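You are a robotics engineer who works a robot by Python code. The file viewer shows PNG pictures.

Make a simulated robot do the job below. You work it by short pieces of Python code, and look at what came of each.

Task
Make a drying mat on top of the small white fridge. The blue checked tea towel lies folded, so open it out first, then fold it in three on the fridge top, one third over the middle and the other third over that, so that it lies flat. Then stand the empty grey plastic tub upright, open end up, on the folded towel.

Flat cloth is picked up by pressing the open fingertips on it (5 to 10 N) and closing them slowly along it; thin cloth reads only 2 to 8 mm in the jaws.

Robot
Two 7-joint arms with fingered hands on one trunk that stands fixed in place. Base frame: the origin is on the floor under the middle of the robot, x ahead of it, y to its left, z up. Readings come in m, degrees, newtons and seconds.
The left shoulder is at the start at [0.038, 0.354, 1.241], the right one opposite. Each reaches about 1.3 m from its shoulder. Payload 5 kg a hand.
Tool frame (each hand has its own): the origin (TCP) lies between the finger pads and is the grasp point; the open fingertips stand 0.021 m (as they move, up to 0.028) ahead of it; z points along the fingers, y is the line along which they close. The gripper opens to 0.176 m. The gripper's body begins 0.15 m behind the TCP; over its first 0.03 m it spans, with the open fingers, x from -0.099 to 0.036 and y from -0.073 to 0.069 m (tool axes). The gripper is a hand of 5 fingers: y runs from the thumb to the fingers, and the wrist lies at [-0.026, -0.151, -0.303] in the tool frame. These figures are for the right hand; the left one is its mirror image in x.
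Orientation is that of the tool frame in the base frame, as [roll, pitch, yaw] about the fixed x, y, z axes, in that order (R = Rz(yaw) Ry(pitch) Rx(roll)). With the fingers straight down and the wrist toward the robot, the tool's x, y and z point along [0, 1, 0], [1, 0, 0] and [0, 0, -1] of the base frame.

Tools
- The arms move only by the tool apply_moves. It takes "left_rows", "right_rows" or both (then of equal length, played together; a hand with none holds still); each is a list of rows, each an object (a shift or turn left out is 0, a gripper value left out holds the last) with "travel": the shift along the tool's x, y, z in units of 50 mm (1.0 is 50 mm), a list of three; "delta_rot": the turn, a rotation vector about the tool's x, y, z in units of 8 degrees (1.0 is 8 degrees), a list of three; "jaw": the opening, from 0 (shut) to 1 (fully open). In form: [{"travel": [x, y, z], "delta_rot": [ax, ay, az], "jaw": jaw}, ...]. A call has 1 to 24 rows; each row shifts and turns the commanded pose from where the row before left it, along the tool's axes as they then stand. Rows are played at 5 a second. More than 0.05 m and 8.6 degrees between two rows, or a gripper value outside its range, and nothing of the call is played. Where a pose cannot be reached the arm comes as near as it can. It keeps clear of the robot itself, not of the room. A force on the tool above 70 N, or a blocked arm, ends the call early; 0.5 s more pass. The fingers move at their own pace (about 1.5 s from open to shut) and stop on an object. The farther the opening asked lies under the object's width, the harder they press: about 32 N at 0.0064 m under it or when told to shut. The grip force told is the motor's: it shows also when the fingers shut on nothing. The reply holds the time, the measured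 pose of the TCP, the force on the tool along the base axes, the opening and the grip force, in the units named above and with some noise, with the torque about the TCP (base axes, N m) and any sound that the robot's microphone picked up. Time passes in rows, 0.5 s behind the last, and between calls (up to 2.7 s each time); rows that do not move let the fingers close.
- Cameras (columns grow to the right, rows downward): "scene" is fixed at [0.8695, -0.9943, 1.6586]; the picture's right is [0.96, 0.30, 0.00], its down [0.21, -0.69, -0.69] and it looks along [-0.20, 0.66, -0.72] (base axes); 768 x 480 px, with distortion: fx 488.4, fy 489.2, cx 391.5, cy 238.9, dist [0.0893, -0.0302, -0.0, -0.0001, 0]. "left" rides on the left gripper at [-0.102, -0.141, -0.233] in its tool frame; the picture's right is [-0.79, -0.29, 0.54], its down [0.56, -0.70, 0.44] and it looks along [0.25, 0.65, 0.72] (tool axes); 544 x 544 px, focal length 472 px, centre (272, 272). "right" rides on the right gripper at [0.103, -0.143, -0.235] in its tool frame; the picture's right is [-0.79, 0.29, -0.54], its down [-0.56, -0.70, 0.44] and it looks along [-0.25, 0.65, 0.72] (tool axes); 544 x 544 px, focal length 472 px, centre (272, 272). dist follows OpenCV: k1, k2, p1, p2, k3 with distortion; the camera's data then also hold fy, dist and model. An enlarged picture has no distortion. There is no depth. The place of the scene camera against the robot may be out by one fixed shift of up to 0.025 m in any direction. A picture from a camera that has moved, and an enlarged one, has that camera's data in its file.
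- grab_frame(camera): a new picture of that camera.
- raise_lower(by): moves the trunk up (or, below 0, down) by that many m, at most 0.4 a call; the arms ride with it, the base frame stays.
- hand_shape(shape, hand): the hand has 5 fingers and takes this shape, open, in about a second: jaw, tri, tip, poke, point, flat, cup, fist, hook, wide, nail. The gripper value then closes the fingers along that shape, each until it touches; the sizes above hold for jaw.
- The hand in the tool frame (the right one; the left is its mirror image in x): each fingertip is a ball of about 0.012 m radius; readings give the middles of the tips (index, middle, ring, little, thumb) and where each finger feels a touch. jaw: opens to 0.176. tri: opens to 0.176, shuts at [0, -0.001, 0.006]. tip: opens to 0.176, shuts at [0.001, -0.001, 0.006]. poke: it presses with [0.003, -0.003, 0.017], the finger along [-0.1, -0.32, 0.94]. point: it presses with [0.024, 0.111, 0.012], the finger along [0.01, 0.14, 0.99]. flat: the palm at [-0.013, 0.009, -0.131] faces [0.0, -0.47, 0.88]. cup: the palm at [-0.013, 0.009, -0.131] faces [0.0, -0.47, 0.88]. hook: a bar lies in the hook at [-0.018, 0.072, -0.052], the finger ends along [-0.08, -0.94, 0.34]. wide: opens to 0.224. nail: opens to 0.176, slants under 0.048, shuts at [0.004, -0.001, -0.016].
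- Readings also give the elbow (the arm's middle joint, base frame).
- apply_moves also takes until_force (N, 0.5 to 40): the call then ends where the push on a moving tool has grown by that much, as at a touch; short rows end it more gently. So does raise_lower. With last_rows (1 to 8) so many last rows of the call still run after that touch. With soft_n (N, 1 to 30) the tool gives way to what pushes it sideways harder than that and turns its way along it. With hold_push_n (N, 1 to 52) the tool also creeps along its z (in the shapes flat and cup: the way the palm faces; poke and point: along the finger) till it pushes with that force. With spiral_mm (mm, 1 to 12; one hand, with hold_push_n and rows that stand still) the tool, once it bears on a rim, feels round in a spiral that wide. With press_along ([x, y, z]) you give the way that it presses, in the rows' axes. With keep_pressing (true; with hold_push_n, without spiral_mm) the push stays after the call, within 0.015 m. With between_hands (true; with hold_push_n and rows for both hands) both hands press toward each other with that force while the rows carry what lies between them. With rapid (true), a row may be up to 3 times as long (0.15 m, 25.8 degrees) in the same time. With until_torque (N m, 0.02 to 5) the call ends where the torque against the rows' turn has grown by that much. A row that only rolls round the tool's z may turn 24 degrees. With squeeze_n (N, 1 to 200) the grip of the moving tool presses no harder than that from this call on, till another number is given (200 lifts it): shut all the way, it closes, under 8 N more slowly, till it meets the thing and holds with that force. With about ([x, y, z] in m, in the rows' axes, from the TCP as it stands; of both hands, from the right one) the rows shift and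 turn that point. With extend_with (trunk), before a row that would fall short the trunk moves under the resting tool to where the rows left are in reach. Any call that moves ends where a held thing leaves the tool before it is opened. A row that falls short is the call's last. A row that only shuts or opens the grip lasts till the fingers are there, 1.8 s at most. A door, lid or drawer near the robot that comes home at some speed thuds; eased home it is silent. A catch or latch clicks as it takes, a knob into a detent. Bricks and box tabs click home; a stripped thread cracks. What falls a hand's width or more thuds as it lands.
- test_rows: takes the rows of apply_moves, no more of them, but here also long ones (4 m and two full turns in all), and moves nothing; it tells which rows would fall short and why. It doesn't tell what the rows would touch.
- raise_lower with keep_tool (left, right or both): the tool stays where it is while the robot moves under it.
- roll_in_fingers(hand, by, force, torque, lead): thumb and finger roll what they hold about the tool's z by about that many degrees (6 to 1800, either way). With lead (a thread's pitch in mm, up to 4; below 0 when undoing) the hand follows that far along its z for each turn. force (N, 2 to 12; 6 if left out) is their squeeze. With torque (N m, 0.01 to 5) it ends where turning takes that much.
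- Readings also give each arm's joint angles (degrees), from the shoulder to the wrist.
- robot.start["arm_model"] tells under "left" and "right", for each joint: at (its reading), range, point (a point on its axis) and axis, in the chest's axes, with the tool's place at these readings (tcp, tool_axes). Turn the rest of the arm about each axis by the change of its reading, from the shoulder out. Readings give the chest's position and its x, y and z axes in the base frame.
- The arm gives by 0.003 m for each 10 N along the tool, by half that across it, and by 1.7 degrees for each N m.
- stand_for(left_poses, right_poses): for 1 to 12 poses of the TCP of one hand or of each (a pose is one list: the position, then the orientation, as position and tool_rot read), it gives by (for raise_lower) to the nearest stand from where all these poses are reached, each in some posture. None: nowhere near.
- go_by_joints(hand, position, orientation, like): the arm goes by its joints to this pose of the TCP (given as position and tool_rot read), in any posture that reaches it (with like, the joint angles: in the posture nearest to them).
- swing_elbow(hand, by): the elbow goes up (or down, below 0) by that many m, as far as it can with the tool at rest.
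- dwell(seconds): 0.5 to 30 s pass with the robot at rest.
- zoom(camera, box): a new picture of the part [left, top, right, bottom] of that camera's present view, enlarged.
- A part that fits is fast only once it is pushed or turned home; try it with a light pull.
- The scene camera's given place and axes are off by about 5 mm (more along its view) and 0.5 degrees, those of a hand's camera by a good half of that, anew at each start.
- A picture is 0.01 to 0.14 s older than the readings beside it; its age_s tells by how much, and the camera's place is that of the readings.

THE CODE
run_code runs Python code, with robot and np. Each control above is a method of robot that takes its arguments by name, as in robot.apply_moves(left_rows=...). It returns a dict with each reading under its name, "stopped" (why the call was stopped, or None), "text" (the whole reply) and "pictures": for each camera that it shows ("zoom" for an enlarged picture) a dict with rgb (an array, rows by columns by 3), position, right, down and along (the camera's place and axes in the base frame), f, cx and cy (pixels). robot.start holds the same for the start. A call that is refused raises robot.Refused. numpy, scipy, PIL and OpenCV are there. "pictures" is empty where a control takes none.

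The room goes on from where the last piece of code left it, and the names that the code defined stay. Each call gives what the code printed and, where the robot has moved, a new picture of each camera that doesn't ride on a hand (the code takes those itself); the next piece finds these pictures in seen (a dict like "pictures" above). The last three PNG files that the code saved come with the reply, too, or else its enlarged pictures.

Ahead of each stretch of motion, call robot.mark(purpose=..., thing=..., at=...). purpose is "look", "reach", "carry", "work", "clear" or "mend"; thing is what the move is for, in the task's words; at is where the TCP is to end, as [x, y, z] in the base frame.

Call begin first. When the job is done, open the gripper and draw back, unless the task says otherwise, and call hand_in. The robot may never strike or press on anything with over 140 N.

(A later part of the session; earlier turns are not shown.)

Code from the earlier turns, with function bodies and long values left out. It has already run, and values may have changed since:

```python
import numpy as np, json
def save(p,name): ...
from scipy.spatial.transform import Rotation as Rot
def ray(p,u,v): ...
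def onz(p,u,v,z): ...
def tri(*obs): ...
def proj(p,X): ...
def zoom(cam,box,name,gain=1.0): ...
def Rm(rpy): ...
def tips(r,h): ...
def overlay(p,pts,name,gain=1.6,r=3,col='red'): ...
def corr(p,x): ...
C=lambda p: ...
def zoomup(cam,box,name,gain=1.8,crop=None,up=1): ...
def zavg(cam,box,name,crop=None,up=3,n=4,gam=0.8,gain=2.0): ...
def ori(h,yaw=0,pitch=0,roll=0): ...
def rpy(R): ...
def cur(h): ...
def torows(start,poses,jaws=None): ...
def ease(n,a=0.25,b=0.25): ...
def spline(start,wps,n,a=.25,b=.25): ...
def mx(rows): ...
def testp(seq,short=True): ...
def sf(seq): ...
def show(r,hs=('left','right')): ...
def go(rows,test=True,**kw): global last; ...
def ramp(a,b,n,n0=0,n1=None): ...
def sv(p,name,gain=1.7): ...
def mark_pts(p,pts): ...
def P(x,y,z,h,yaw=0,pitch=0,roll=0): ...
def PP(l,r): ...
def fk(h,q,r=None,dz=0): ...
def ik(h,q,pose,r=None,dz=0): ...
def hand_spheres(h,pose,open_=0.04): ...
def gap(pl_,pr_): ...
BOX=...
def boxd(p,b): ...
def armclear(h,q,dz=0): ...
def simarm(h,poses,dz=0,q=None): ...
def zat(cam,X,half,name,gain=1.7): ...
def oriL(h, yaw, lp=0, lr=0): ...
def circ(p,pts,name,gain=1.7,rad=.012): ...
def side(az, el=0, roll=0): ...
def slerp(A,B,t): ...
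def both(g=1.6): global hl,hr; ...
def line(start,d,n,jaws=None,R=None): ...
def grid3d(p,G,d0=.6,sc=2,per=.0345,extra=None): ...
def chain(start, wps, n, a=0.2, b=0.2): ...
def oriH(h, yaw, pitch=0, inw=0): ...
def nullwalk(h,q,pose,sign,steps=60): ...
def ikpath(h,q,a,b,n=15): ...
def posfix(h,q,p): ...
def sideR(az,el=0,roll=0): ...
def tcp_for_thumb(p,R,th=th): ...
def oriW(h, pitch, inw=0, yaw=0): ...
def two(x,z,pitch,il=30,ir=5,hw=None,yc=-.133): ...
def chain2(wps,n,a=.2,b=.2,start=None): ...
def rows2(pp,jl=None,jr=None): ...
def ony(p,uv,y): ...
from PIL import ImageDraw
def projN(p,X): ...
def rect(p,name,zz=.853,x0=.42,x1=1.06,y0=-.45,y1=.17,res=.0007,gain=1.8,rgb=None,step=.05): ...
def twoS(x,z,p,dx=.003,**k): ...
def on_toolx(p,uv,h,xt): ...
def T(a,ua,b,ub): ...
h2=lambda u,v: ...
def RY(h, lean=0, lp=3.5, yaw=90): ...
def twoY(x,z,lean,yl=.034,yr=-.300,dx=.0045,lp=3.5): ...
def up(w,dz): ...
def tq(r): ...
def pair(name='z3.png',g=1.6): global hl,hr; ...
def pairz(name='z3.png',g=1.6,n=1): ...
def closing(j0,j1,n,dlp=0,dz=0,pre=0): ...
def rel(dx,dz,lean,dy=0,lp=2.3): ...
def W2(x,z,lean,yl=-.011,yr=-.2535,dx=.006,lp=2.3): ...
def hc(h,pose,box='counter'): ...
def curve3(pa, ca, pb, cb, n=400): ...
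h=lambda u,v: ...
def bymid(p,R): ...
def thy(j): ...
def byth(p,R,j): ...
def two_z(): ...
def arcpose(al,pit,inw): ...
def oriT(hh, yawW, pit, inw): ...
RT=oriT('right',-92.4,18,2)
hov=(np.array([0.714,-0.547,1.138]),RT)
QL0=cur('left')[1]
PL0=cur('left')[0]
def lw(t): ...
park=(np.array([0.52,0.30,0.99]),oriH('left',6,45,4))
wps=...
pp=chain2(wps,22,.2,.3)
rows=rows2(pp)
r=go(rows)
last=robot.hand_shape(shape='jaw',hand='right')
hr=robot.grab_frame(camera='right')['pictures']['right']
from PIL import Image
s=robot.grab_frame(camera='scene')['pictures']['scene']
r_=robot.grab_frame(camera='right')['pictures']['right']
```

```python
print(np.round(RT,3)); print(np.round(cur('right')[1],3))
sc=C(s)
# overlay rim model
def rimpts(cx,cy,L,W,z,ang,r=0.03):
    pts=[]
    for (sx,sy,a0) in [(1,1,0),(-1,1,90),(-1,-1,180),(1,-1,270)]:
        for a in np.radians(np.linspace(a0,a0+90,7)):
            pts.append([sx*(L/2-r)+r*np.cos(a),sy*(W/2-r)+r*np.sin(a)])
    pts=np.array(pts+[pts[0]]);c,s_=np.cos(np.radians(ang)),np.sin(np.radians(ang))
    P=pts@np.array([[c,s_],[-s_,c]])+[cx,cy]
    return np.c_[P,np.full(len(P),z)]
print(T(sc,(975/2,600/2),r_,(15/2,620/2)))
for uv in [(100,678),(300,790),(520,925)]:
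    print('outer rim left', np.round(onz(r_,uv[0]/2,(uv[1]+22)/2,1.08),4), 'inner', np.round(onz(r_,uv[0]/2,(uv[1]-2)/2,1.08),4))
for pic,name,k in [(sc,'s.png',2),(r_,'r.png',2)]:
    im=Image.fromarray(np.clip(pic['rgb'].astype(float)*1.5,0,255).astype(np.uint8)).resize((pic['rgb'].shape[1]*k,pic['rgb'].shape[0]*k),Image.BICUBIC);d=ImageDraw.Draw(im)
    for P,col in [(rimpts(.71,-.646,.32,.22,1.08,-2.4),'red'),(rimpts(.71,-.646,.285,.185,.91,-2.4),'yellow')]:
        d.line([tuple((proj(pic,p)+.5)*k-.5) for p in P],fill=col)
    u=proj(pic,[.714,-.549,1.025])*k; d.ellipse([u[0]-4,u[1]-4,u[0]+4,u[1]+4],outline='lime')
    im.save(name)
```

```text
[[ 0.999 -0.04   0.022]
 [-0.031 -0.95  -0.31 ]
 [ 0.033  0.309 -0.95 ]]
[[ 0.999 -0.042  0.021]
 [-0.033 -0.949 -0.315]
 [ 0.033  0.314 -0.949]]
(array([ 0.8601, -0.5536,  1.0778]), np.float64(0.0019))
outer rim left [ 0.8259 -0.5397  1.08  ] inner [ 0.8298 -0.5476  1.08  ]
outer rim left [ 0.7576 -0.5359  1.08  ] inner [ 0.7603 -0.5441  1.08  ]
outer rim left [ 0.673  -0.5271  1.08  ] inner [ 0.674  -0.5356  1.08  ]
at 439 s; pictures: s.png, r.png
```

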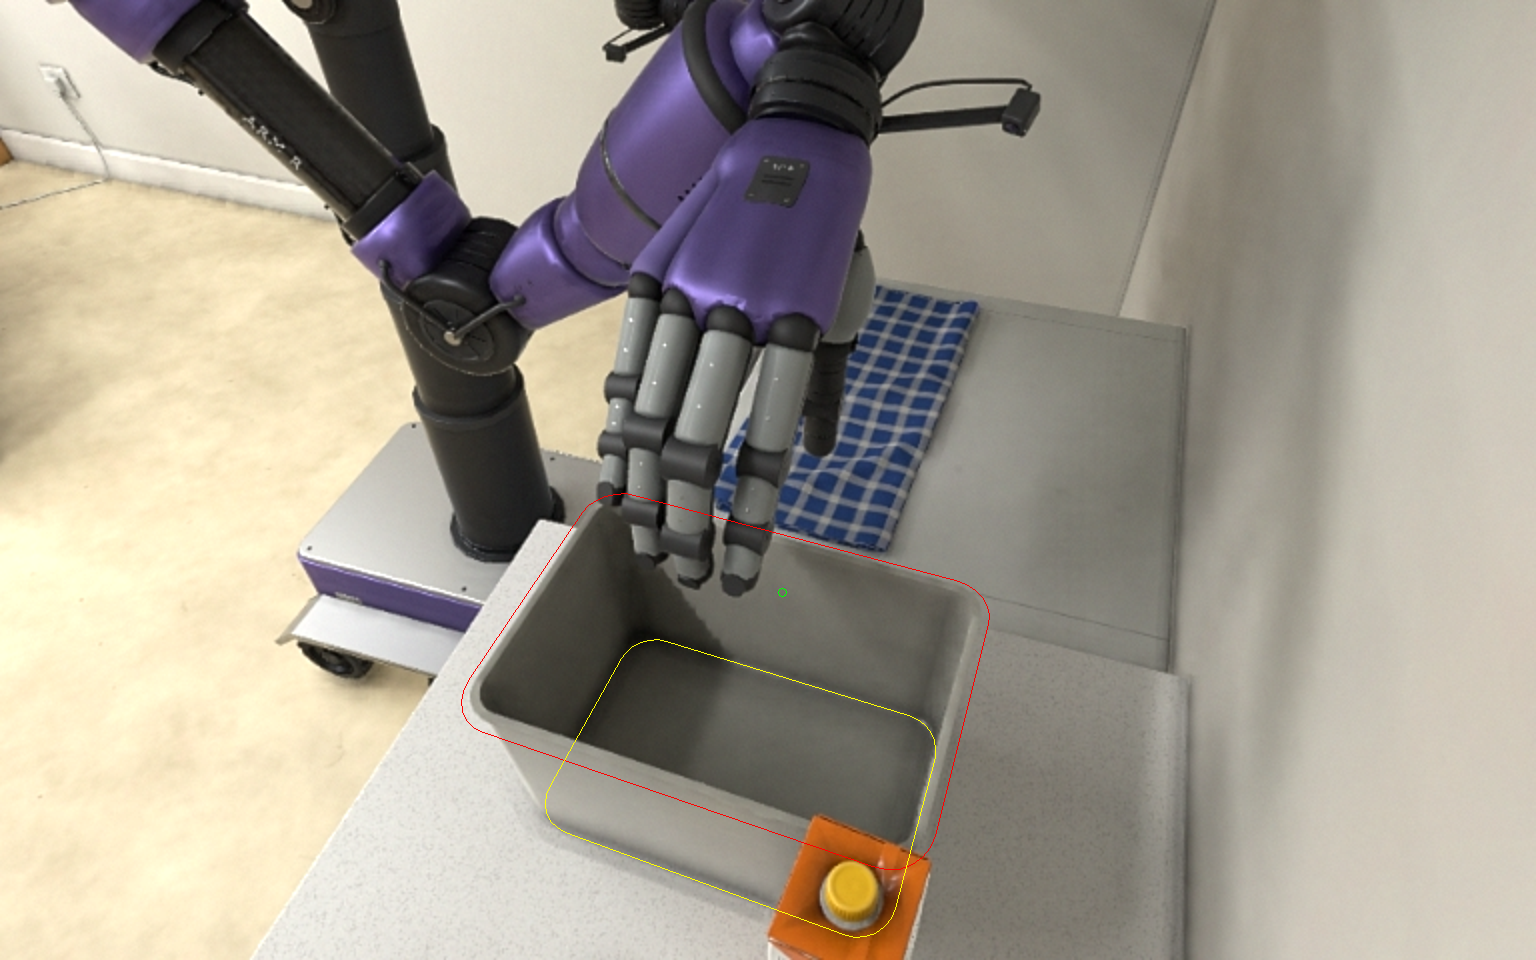

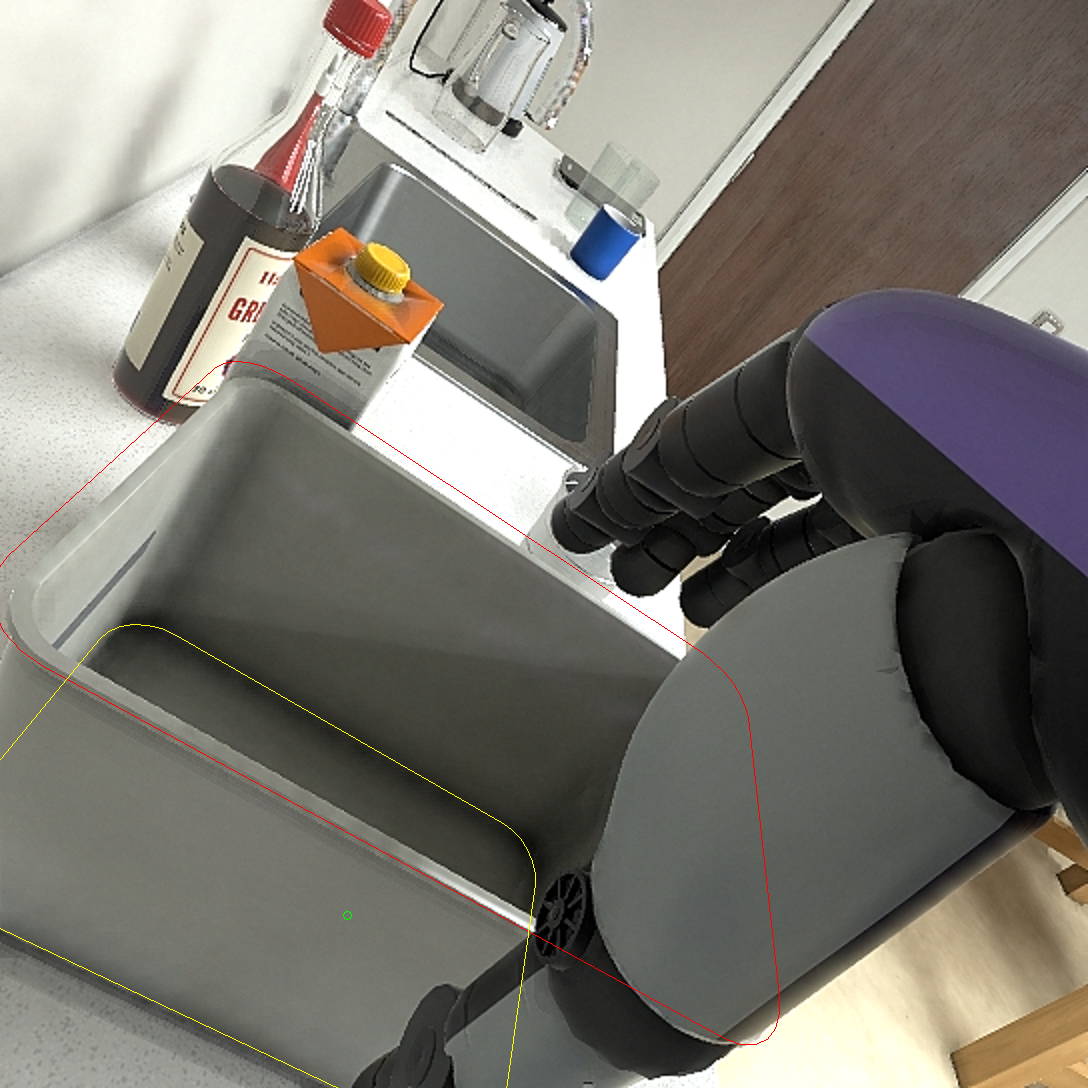

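```python
G=np.array([0.714,-0.547,1.025])
RF=oriT('right',-3.5,18,2)
off=RT.T@(np.array([0.71,-0.646,1.025])-G)   # tub axis in tool frame
def tubpose(c,head,pit=18,z=1.08):
    R=oriT('right',head,pit,2); R0_=oriT('right',head,18,2)
    p=np.array([c[0],c[1],z])-R0_@off; p[2]=z
    return (p,R)
wps=[(G,RT),(G+[0,0.005,0.045],RT),tubpose((0.705,-0.55),-88,z=1.09),tubpose((0.695,-0.42),-65,z=1.09),tubpose((0.68,-0.25),-28,z=1.07),tubpose((0.672,-0.135),-5,z=1.03),tubpose((0.672,-0.119),-3.5,z=0.97)]
for w in wps: print(np.round(w[0],3), round(gap(cur('left'),w),3))
testp([{'right':w} for w in wps])
pp=[cur('right')]+chain(wps[0],wps[1:],24)
for i in range(0,25,4): q_=simarm('right',pp[:i+1])
print([ (j['range']) for j in robot.start['arm_model']['right']['joints']] if 'joints' in robot.start['arm_model']['right'] else robot.start['arm_model']['right'])
```

```text
[ 0.714 -0.547  1.025] 0.57
[ 0.714 -0.542  1.07 ] 0.579
[ 0.701 -0.451  1.09 ] 0.5
[ 0.653 -0.33   1.09 ] 0.398
[ 0.592 -0.204  1.07 ] 0.292
[ 0.573 -0.127  1.03 ] 0.252
[ 0.573 -0.113  0.97 ] 0.219
every row is in reach
right q [  34.   -5.   -1.  100.  111.  114. -126.] err 0.0 elbow [ 0.3301 -0.3141  1.0829] {'tub': 0.04, 'counter': 0.158, 'wall': 0.187, 'carton': 0.165}
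right q [  29.   -6.   -1.   99.  113.  111. -120.] err 0.0002 elbow [ 0.2979 -0.3054  1.0609] {'tub': -0.035, 'counter': 0.096, 'wall': 0.186, 'carton': 0.165}
right q [  24.  -11.  -12.  108.  111.  112. -126.] err 0.0001 elbow [ 0.2509 -0.2507  1.0431] {'tub': -0.035, 'counter': 0.096, 'wall': 0.186, 'carton': 0.165}
right q [  13.  -11.  -25.  123.  118.  106. -136.] err 0.0001 elbow [ 0.1599 -0.2459  1.0076] {'tub': -0.035, 'counter': 0.096, 'wall': 0.186, 'carton': 0.165}
right q [   4.   -5.  -32.  134.  132.   98. -144.] err 0.0002 elbow [ 0.0862 -0.288   0.9848] {'tub': -0.035, 'counter': 0.096, 'wall': 0.186, 'carton': 0.165}
right q [  -1.    3.  -35.  136.  150.   86. -150.] err 0.0001 elbow [ 0.0462 -0.3562  0.9769] {'tub': -0.035, 'counter': 0.096, 'wall': 0.186, 'carton': 0.165}
right q [  -4.    5.  -36.  131.  150.   79. -146.] err 0.0001 elbow [ 0.0169 -0.3769  0.9769] {'tub': -0.035, 'counter': 0.096, 'wall': 0.186, 'carton': 0.165}
{'at': [68.84, 64.81, -26.42, 132.83, 75.11, -107.16, 51.97], 'range': [[-66.0, 170.0], [-23.0, 147.0], [-147.0, 147.0], [2.0, 144.0], [-164.0, 164.0], [-115.0, 115.0], [-172.0, 172.0]], 'point': [[0.0021, -0.2683, -0.0006], [0.0021, -0.3541, -0.0006], [0.0618, -0.4896, -0.0227], [0.2266, -0.7988, -0.0487], [0.2891, -0.7073, 0.0553], [0.3623, -0.471, 0.2477], [0.3995, -0.4711, 0.2072]], 'axis': [[0.0, -1.0, 0.0], [-0.3474, 0.0, -0.9377], [0.3991, -0.9049, -0.1479], [-0.6053, -0.3812, 0.6988], [0.2338, 0.7541, 0.6138], [0.5798, -0.6149, 0.5345], [0.6768, -0.0018, -0.7362]], 'slides': [False, False, False, False, False, False, False], 'tcp': [0.5418, -0.4455, -0.0389], 'tool_axes': [[0.0001, 1.0, -0.0024], [0.9952, 0.0001, 0.0974], [0.0974, -0.0024, -0.9952]]}
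at 441 s; pictures: scene
```

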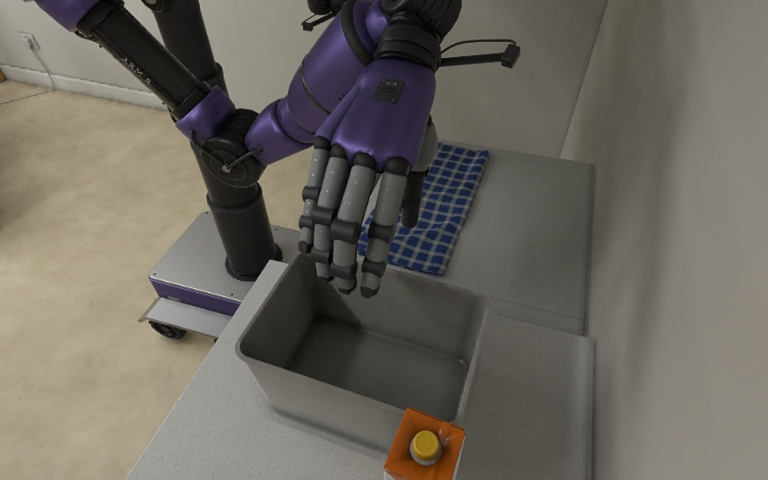

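```python
robot.mark(purpose='reach',thing='grey plastic tub',at=[float(v) for v in G])
st=cur('right')
pp=chain(st,[(G,RT)],7,.25,.35)
rows=torows(st,pp,ramp(1,0.3,7))
rows+=[{'jaw':0.15},{'jaw':0.0},{'jaw':0.0}]
for r in rows: r.setdefault('travel',[0,0,0]); r.setdefault('delta_rot',[0,0,0])
print(mx(rows))
r=go({'right':rows},squeeze_n=30)
print(r['text'])
hr=robot.grab_frame(camera='right')['pictures']['right']
Image.fromarray(np.clip(hr['rgb'].astype(float)*1.5,0,255).astype(np.uint8)).resize((1088,1088),Image.BICUBIC).save('r.png')
```

```text
(np.float64(0.46), np.float64(0.01))
clock: 446.5
left_position: [0.5204, 0.3, 0.9902]
left_tool_rot: [135.2, 2.7, 81.3]
left_contact_force: [0.6, 0.7, -0.6]
left_mean force: [-0.14, 0.19, -0.04]
left_ft_torque: [0.01, -0.02, -0.03]
left_grip_width: 0.0362
left_gripper_force: 0.1
left_shape: tri
left_fingertips: [[-0.0146, 0.0301, 0.0074], [0.0152, 0.0298, 0.0074], [0.0438, -0.0128, -0.0972], [0.0631, -0.0139, -0.1075], [0.0, -0.0323, 0.0051]]
left_joint angles: [18.8, 67.3, -83.3, 137.9, -62.6, -69.0, 107.6]
left_elbow: [0.0982, 0.8016, 1.2654]
right_position: [0.7157, -0.5457, 1.0255]
right_tool_rot: [162.0, -2.1, -1.6]
right_contact_force: [0.4, 0.7, 1.4]
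right_mean force: [0.0, -0.09, 0.21]
right_ft_torque: [0.02, -0.02, 0.1]
right_grip_width: 0.0072
right_gripper_force: 29.8
right_shape: jaw
right_fingertips: [[0.0092, 0.0129, 0.0051], [-0.0205, 0.0086, 0.0073], [-0.0481, 0.0096, -0.0008], [-0.0757, 0.0129, -0.0216], [0.0009, -0.0103, 0.0023]]
right_touch: [[0.0102, 0.004, 0.0017], [-0.0182, 0.0004, 0.0039], -, -, [0.0001, -0.0016, 0.005]]
right_joint angles: [25.8, -1.8, -3.6, 99.1, 118.3, 111.5, -114.5]
right_elbow: [0.2715, -0.3368, 1.0446]
right joints allow a turn about the tool's z of: [40.0, -70.0]
trunk travel left (down, up): [-0.635, 0.166]
chest position: [0.022, -0.0005, 1.4777]
chest axes: [[0.9998, 0.0, -0.0194], [0.0, 1.0, -0.0001], [0.0194, 0.0001, 0.9998]]
stops so far: 1, the hardest at 119 N
at 446 s; pictures: scene, r.png
```

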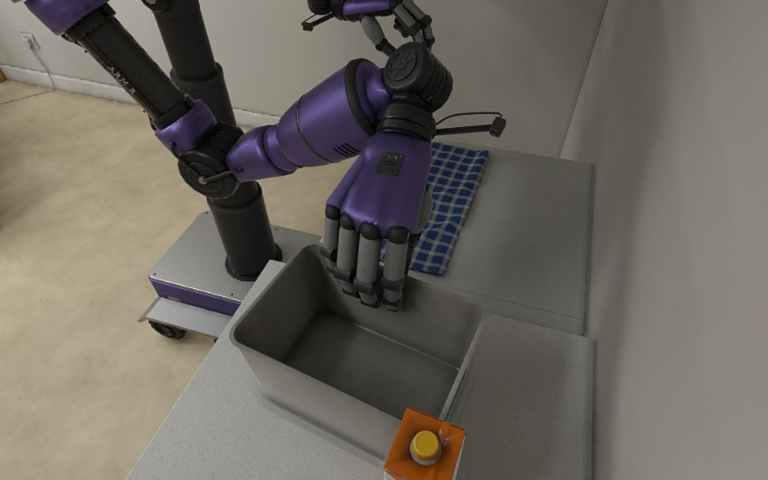

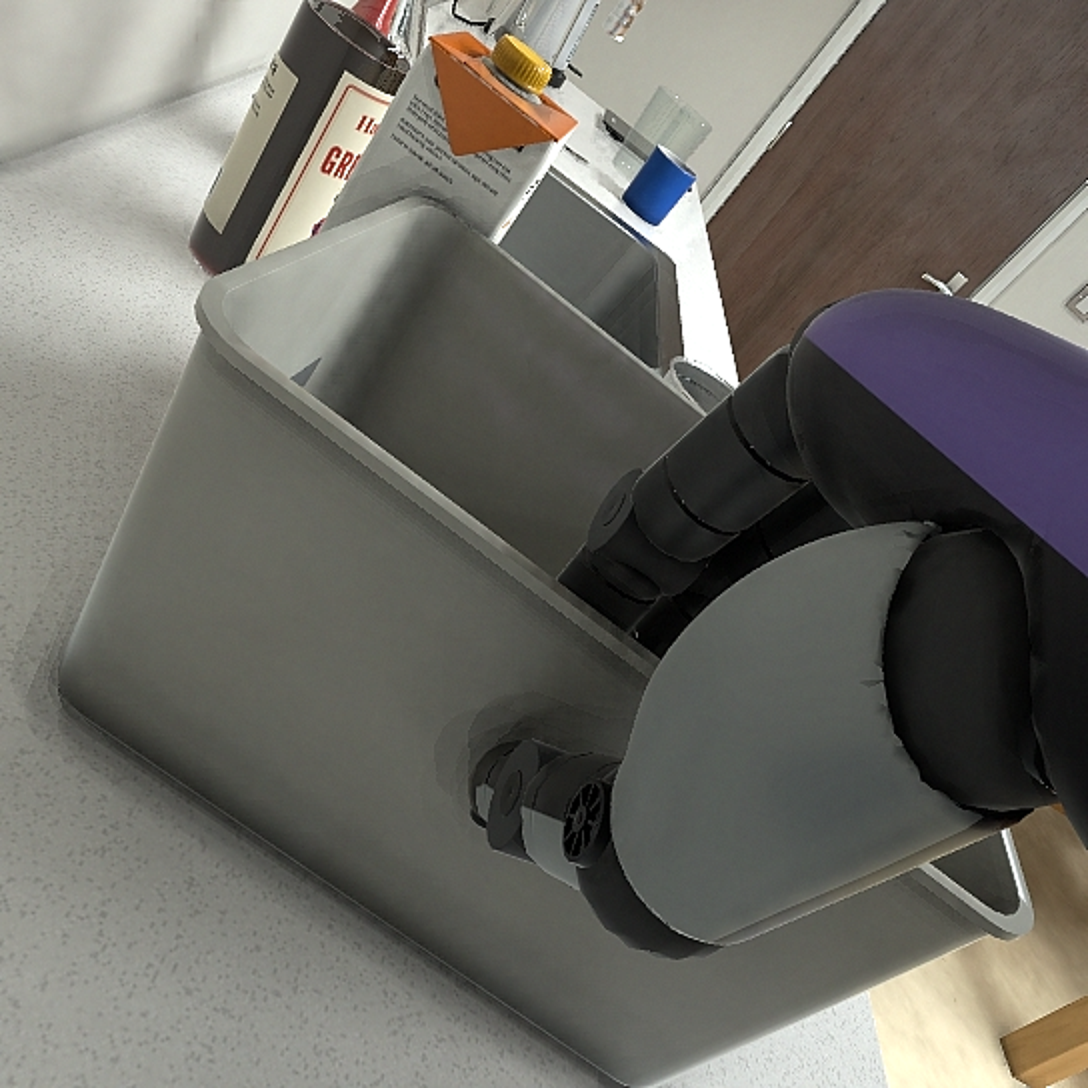

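```python
sz=C(zavg('scene',[210,210,510,480],'s.png',up=2,n=3,gain=1.6,gam=1.0))
print(sz['rgb'].shape)
```

```text
(480, 768, 3)
at 446 s; pictures: s.png
```

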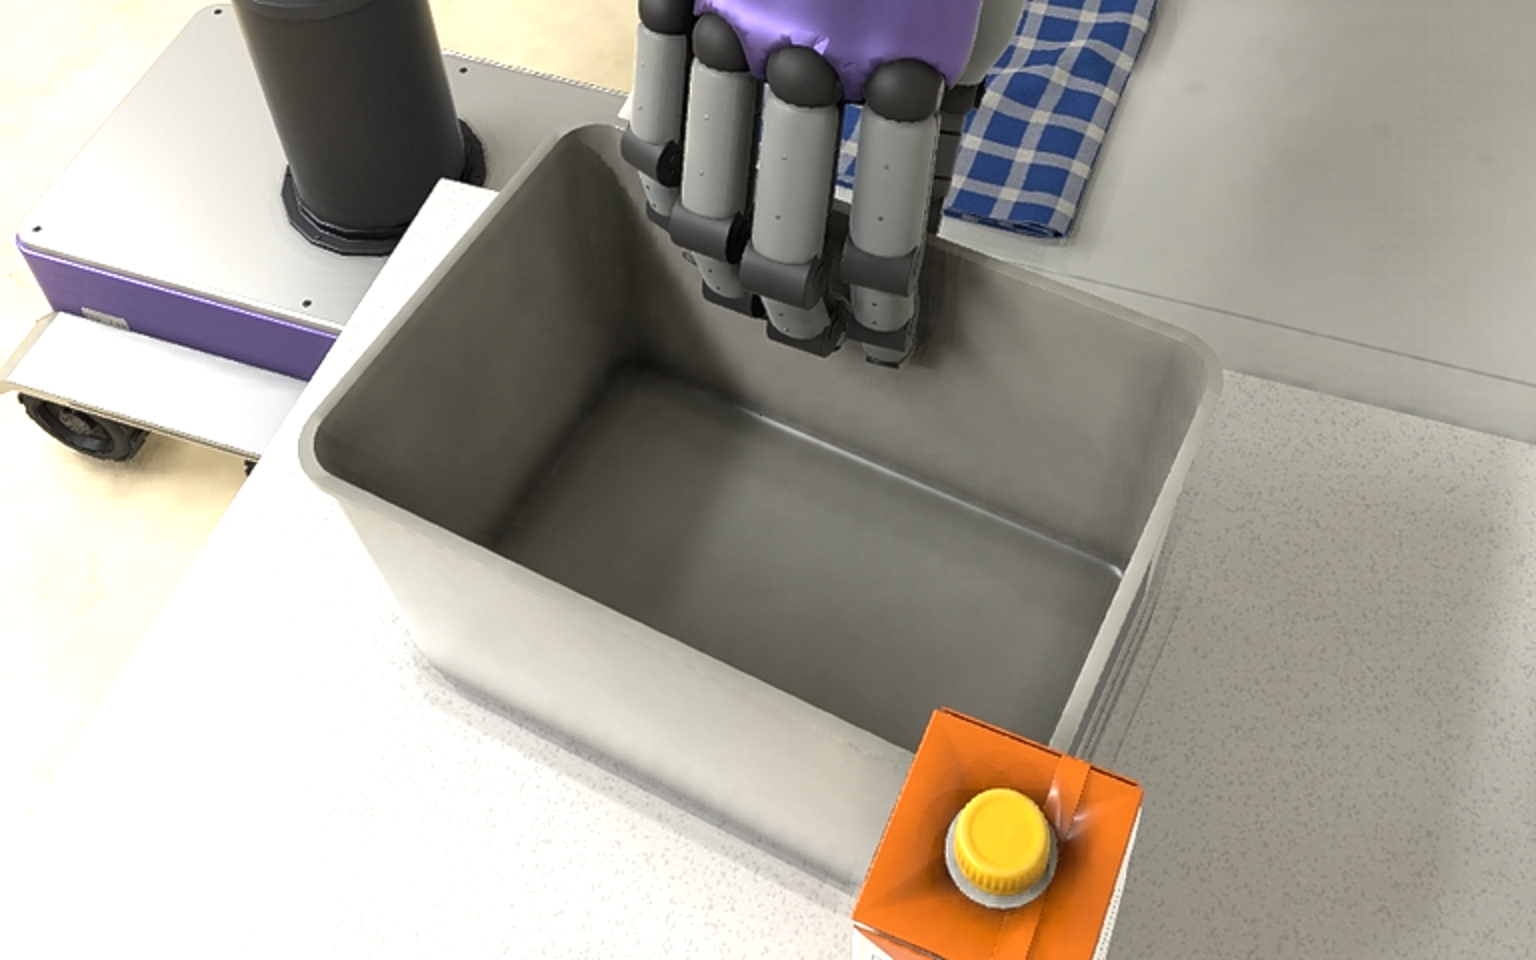

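```python
from scipy.optimize import least_squares
def rim3(x,L,W,r,dz=0,n=40):
    pts=[]
    for (sx,sy,a0) in [(1,1,0),(-1,1,90),(-1,-1,180),(1,-1,270)]:
        for a in np.radians(np.linspace(a0,a0+90,9)):
            pts.append([sx*(L/2-r)+r*np.cos(a),sy*(W/2-r)+r*np.sin(a),dz])
    pts=np.array(pts+[pts[0]])
    return pts@Rot.from_euler('xyz',x[3:6],degrees=True).as_matrix().T+x[:3]
def segd(P,u):
    a=P[:-1];b=P[1:];t=np.clip(((u-a)*(b-a)).sum(1)/np.maximum(((b-a)**2).sum(1),1e-9),0,1)
    return np.linalg.norm(a+(b-a)*t[:,None]-u,axis=1).min()
def resid(x,dims,obs):
    out=[];P3=rim3(x,*dims)
    for pic,uvs,k in obs:
        P=np.array([proj(pic,p) for p in P3])
        out+=[segd(P,(np.array(u)+.5)/k-.5) for u in uvs]
    return np.array(out)
obs0=[(sc,[(590,520),(540,600),(490,678),(481,693),(495,712),(600,747),(700,781),(800,816),(913,835),(940,735),(965,630),(965,605),(900,583),(830,563)],2),
      (r_,[(32,612),(45,642),(100,672),(300,790),(520,918),(45,580),(120,495),(200,415),(255,383),(300,405),(450,505),(600,610),(670,660)],2)]
f=least_squares(lambda y:resid(np.r_[y[:3],0,0,y[3]],y[4:],obs0),[.71,-.646,1.08,-2.4,.29,.19,.02],x_scale=[.01,.01,.01,1,.01,.01,.01]);print(np.round(f.x,4),np.round(f.fun,1))
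dims=f.x[4:];X0=np.r_[f.x[:3],0,0,f.x[3]]
obs1=[(sz,[(560,148),(500,212),(400,328),(325,420),(316,448),(335,472),(380,492),(600,600),(900,742),(1180,440),(1120,578),(1055,735),(1206,375),(1180,342),(1100,308),(950,243),(590,137)],2),
      (hr,[(222,305),(250,352),(400,462),(550,577),(650,655),(250,276),(330,238),(415,206),(480,240),(600,327),(700,414),(1000,912),(1020,895)],2)]
f=least_squares(lambda y:resid(y,dims,obs1),X0+[0,0,0,0,0,-5],x_scale=[.01,.01,.01,1,1,1]);print(np.round(f.x,4),np.round(f.fun,1))
X1=f.x
def overlay(pic,x,name,k=2,gain=1.5):
    im=Image.fromarray(np.clip(pic['rgb'].astype(float)*gain,0,255).astype(np.uint8)).resize((pic['rgb'].shape[1]*k,pic['rgb'].shape[0]*k),Image.BICUBIC);d=ImageDraw.Draw(im)
    for P,col in [(rim3(x,*dims),'red'),(rim3(x,.28,.18,.02,-(X0[2]-.91)),'yellow')]:
        d.line([tuple((proj(pic,p)+.5)*k-.5) for p in P],fill=col)
    im.save(name)
overlay(sz,X1,'s.png');overlay(hr,X1,'r.png')
print(np.round(rim3(X1,dims[0]+.014,dims[1]+.014,dims[2]+.007)[27:36],3))
print('carton top',T(sz,(937/2,710/2),hr,(575/2,124/2)),T(sz,(1142/2,787/2),hr,(432/2,37/2)))
```

```text
[ 0.7089 -0.6425  1.0772 -2.901   0.2993  0.1963  0.0213] [1.3 0.3 1.4 0.5 0.1 0.8 1.2 1.1 1.1 0.6 2.7 1.4 2.2 1.9 1.4 0.7 1.3 1.2
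 3.2 2.4 2.  2.9 2.6 1.9 1.8 0.4 1.8]
[ 0.6977 -0.6417  1.0775 -0.0487 -0.2754 -8.9639] [2.7 0.5 0.5 0.1 1.2 0.4 1.3 0.7 1.1 0.3 0.1 2.1 1.  0.8 0.4 4.8 4.2 2.
 1.  0.5 0.  0.9 0.8 0.4 1.9 1.2 2.5 0.  0.1 1.9]
[[ 0.808 -0.766  1.078]
 [ 0.814 -0.766  1.078]
 [ 0.819 -0.765  1.078]
 [ 0.824 -0.763  1.078]
 [ 0.829 -0.761  1.078]
 [ 0.833 -0.757  1.078]
 [ 0.837 -0.752  1.078]
 [ 0.839 -0.747  1.078]
 [ 0.84  -0.742  1.078]]
carton top (array([ 0.7986, -0.7682,  1.1377]), np.float64(0.0077)) (array([ 0.8639, -0.7705,  1.1301]), np.float64(0.0048))
at 446 s; pictures: s.png, r.png
```

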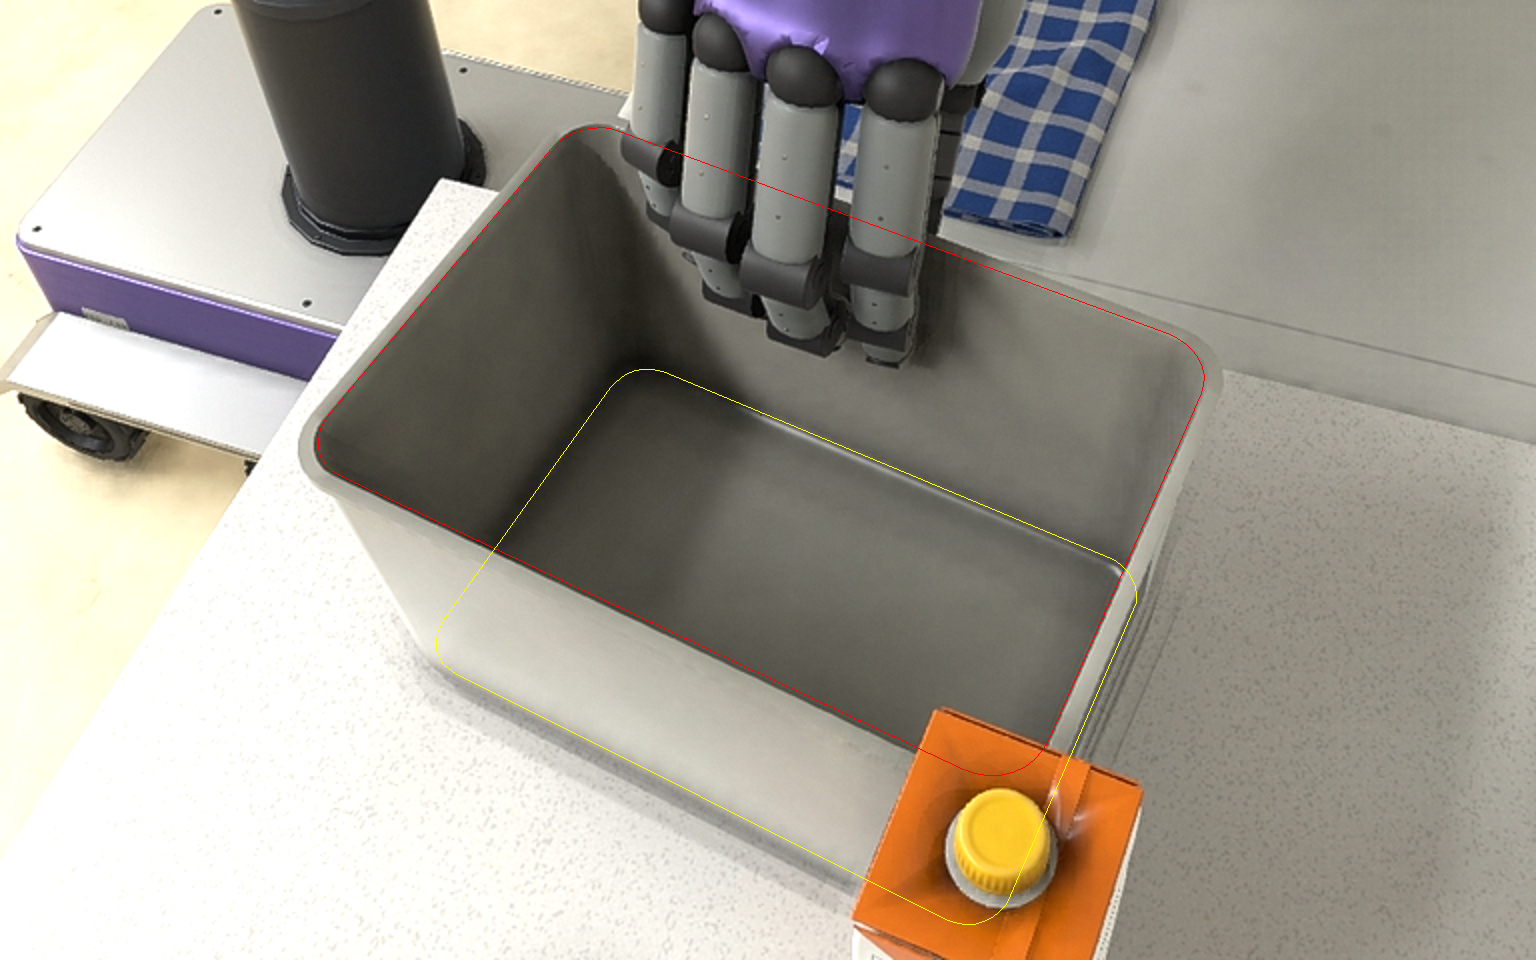

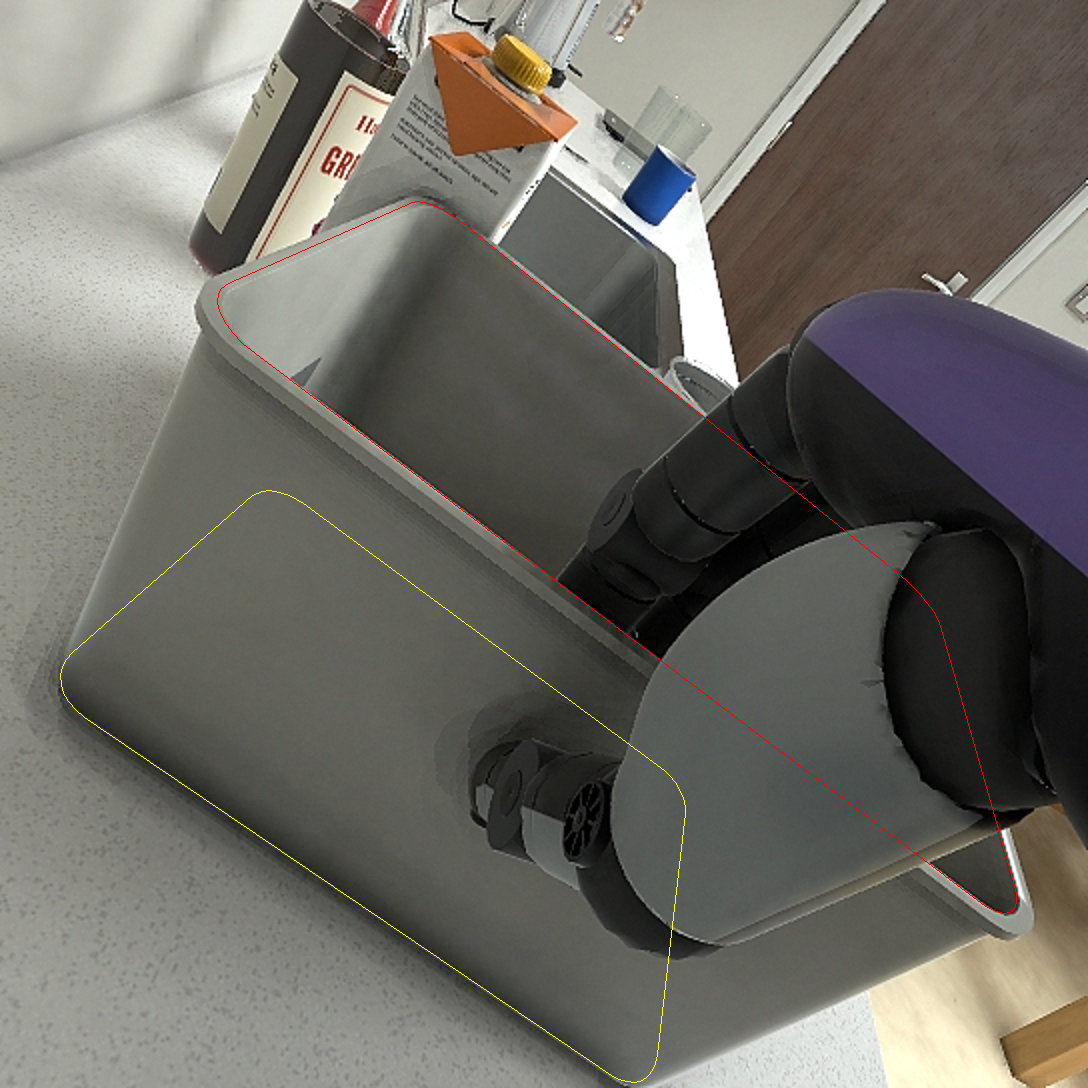

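```python
robot.mark(purpose='carry',thing='grey plastic tub onto the folded towel',at=[0.575,-0.113,0.973])
st=(G,RT)
Rz=lambda a:Rot.from_euler('z',a,degrees=True).as_matrix()
P1=(G+[0,0.055,0.06],Rz(4)@RT)
pp=chain(st,[P1],8,.35,.3)
rows=torows(st,pp,[0]*8);print(mx(rows))
r=go({'right':rows})
print('\n'.join(l for l in r['text'].split('\n') if not l.startswith('left')))
hr=robot.grab_frame(camera='right')['pictures']['right']
Image.fromarray(np.clip(hr['rgb'].astype(float)*1.5,0,255).astype(np.uint8)).resize((1088,1088),Image.BICUBIC).save('r.png')
sz=C(zavg('scene',[200,160,520,460],'s.png',up=2,n=1,gain=1.6,gam=1.0))
```

```text
(np.float64(0.3), np.float64(0.09))
clock: 448.6
right_position: [0.7153, -0.4907, 1.084]
right_tool_rot: [162.4, -2.0, 2.2]
right_contact_force: [-0.1, 0.2, -2.0]
right_ft_torque: [0.09, -0.01, -0.04]
right_grip_width: 0.0038
right_gripper_force: 29.8
right_shape: jaw
right_fingertips: [[0.0098, 0.0142, 0.006], [-0.0189, 0.0078, 0.0076], [-0.0484, 0.0077, -0.0012], [-0.0734, 0.0096, -0.0204], [0.0022, -0.0116, 0.0029]]
right_touch: [[0.0124, 0.0061, 0.002], [-0.0182, -0.001, 0.004], -, -, [-0.0001, -0.002, 0.007]]
right_joint angles: [28.6, -3.4, -8.2, 103.4, 116.1, 116.4, -120.8]
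right_elbow: [0.2913, -0.3196, 1.0544]
right joints allow a turn about the tool's z of: [20.0, -70.0]
trunk travel left (down, up): [-0.635, 0.166]
chest position: [0.0222, -0.0005, 1.4776]
chest axes: [[0.9998, 0.0, -0.0196], [0.0, 1.0, -0.0001], [0.0196, 0.0001, 0.9998]]
stops so far: 1, the hardest at 119 N
at 449 s; pictures: scene, r.png, s.png
```

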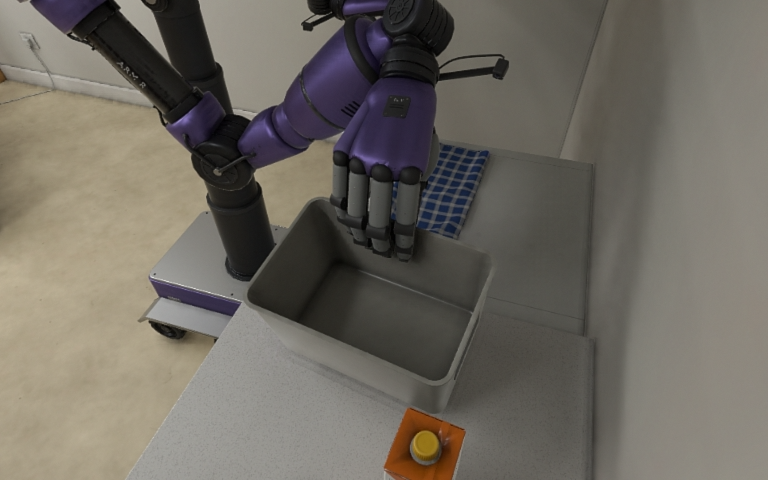

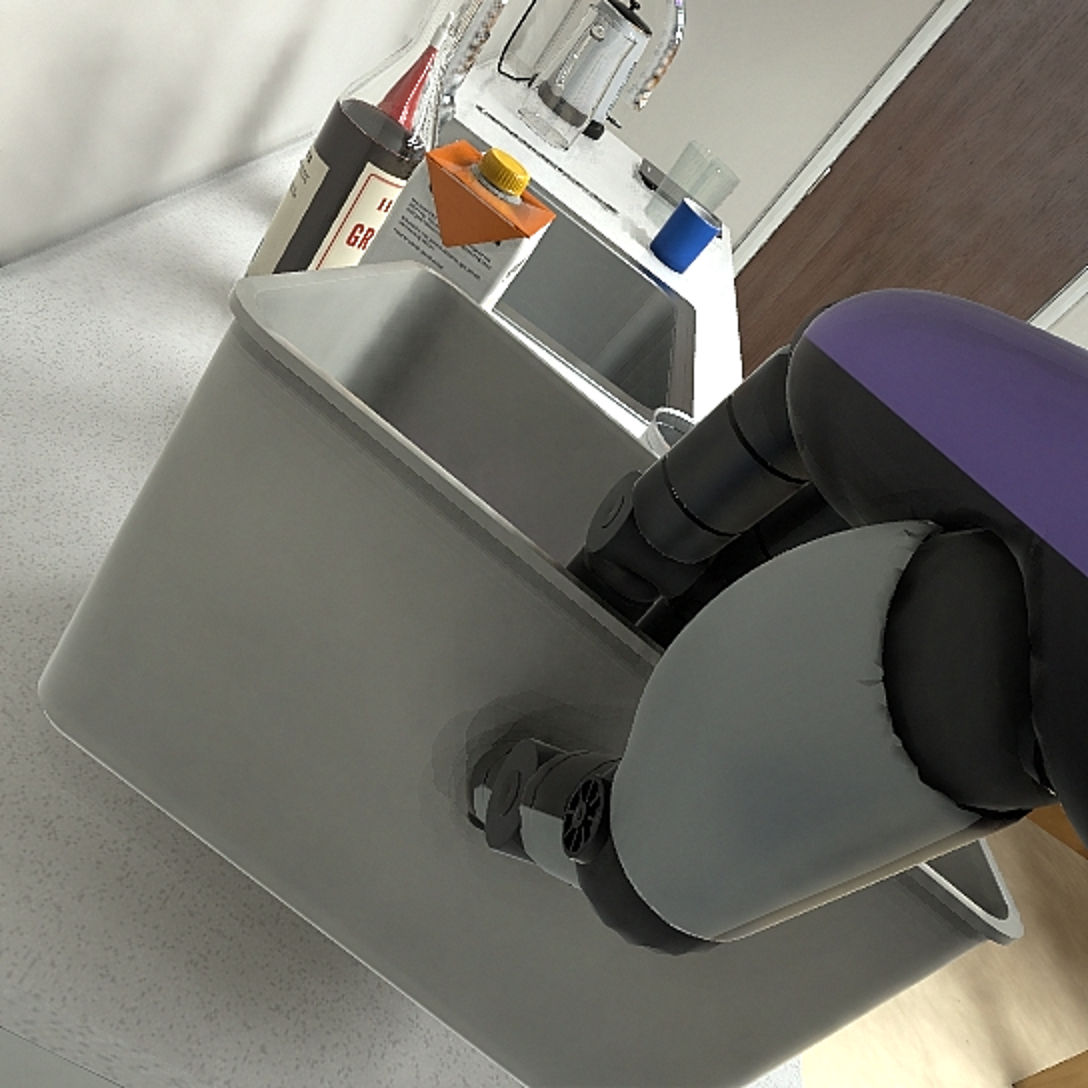

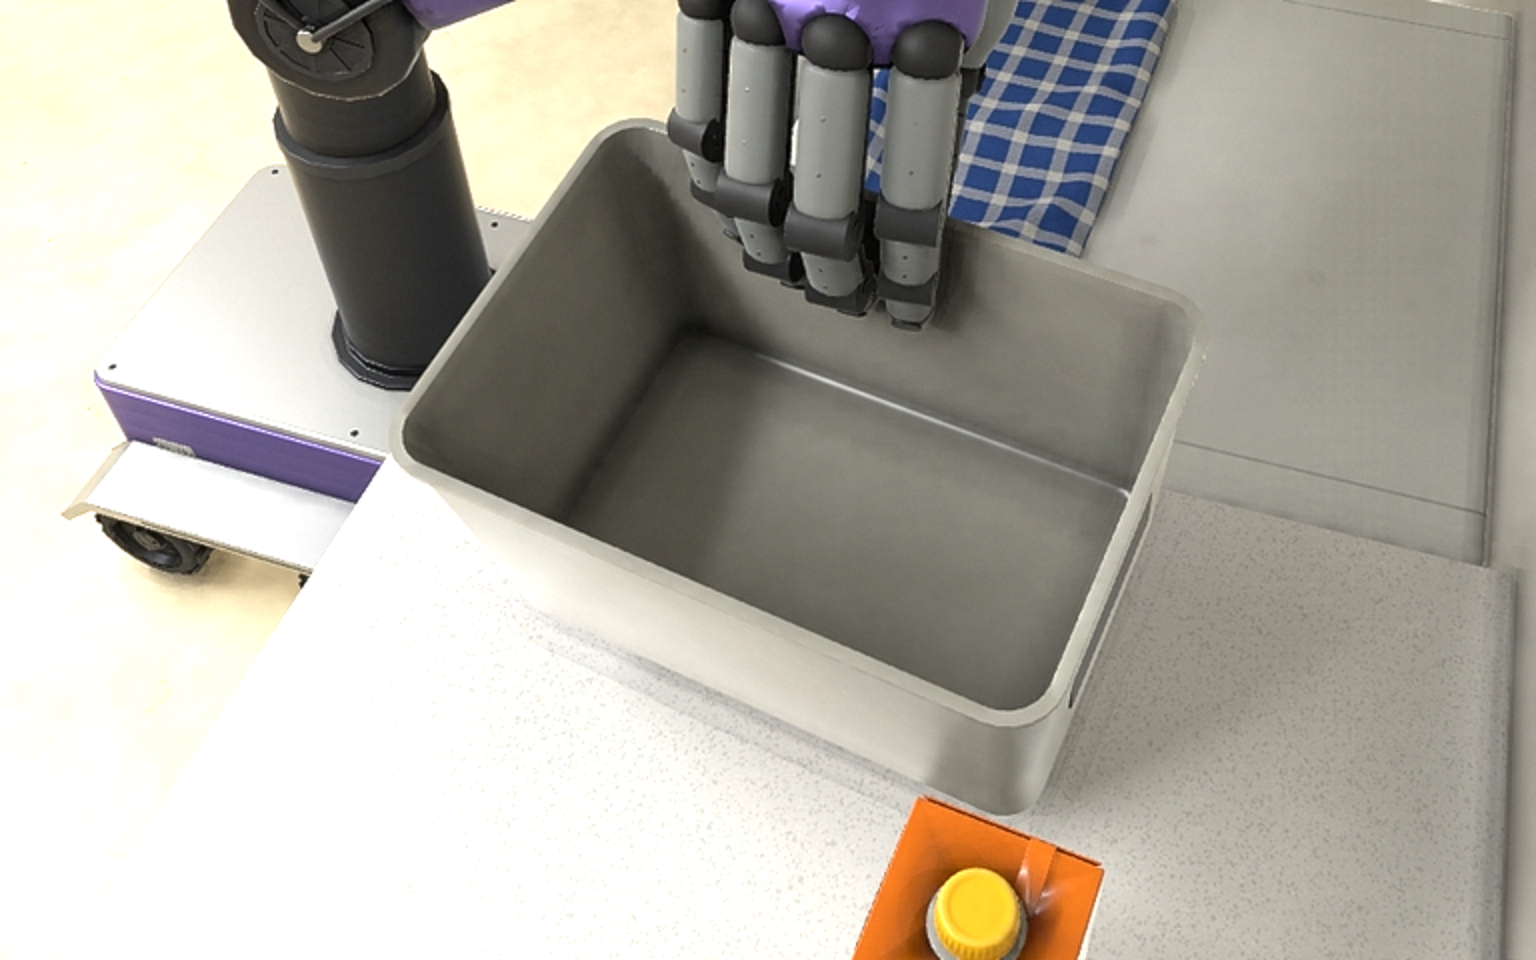

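```python
obs2=[(sz,[(600,150),(520,265),(440,375),(405,425),(403,442),(425,463),(600,545),(800,633),(970,707),(1000,712),(1045,685),(1100,560),(1160,420),(1192,335),(1170,303),(1080,273),(960,233),(635,130)],2),
      (hr,[(245,305),(270,335),(400,440),(560,575),(650,648),(265,292),(340,282),(410,273),(480,315),(600,405),(650,447),(995,915),(1008,905),(985,852)],2)]
f=least_squares(lambda y:resid(y,dims,obs2),X1+[0,0.06,0.04,10,0,2],x_scale=[.01,.01,.01,1,1,1]);print(np.round(f.x,4),np.round(f.fun,1))
X2=f.x
overlay(sz,X2,'s.png');overlay(hr,X2,'r.png')
B=rim3(X2,.28,.18,.02,-(X0[2]-.91));print('bottom z',B[:,2].min(),B[:,2].max())
print(np.round(B[::9],3))
```

```text
[ 0.6971 -0.5957  1.1181  9.2423  0.2462 -8.8115] [1.  2.3 1.9 0.2 1.  0.4 2.1 2.4 2.2 0.9 1.1 0.7 0.6 1.6 3.3 2.4 2.1 0.9
 0.7 0.6 0.7 1.7 1.9 1.  1.1 1.4 0.3 3.  2.7 0.5 0.9 0.4]
bottom z 0.9381396939943307 0.9680805875286871
[[ 0.849 -0.522  0.964]
 [ 0.596 -0.463  0.968]
 [ 0.552 -0.616  0.942]
 [ 0.805 -0.675  0.938]
 [ 0.849 -0.522  0.964]]
at 449 s; pictures: s.png, r.png
```

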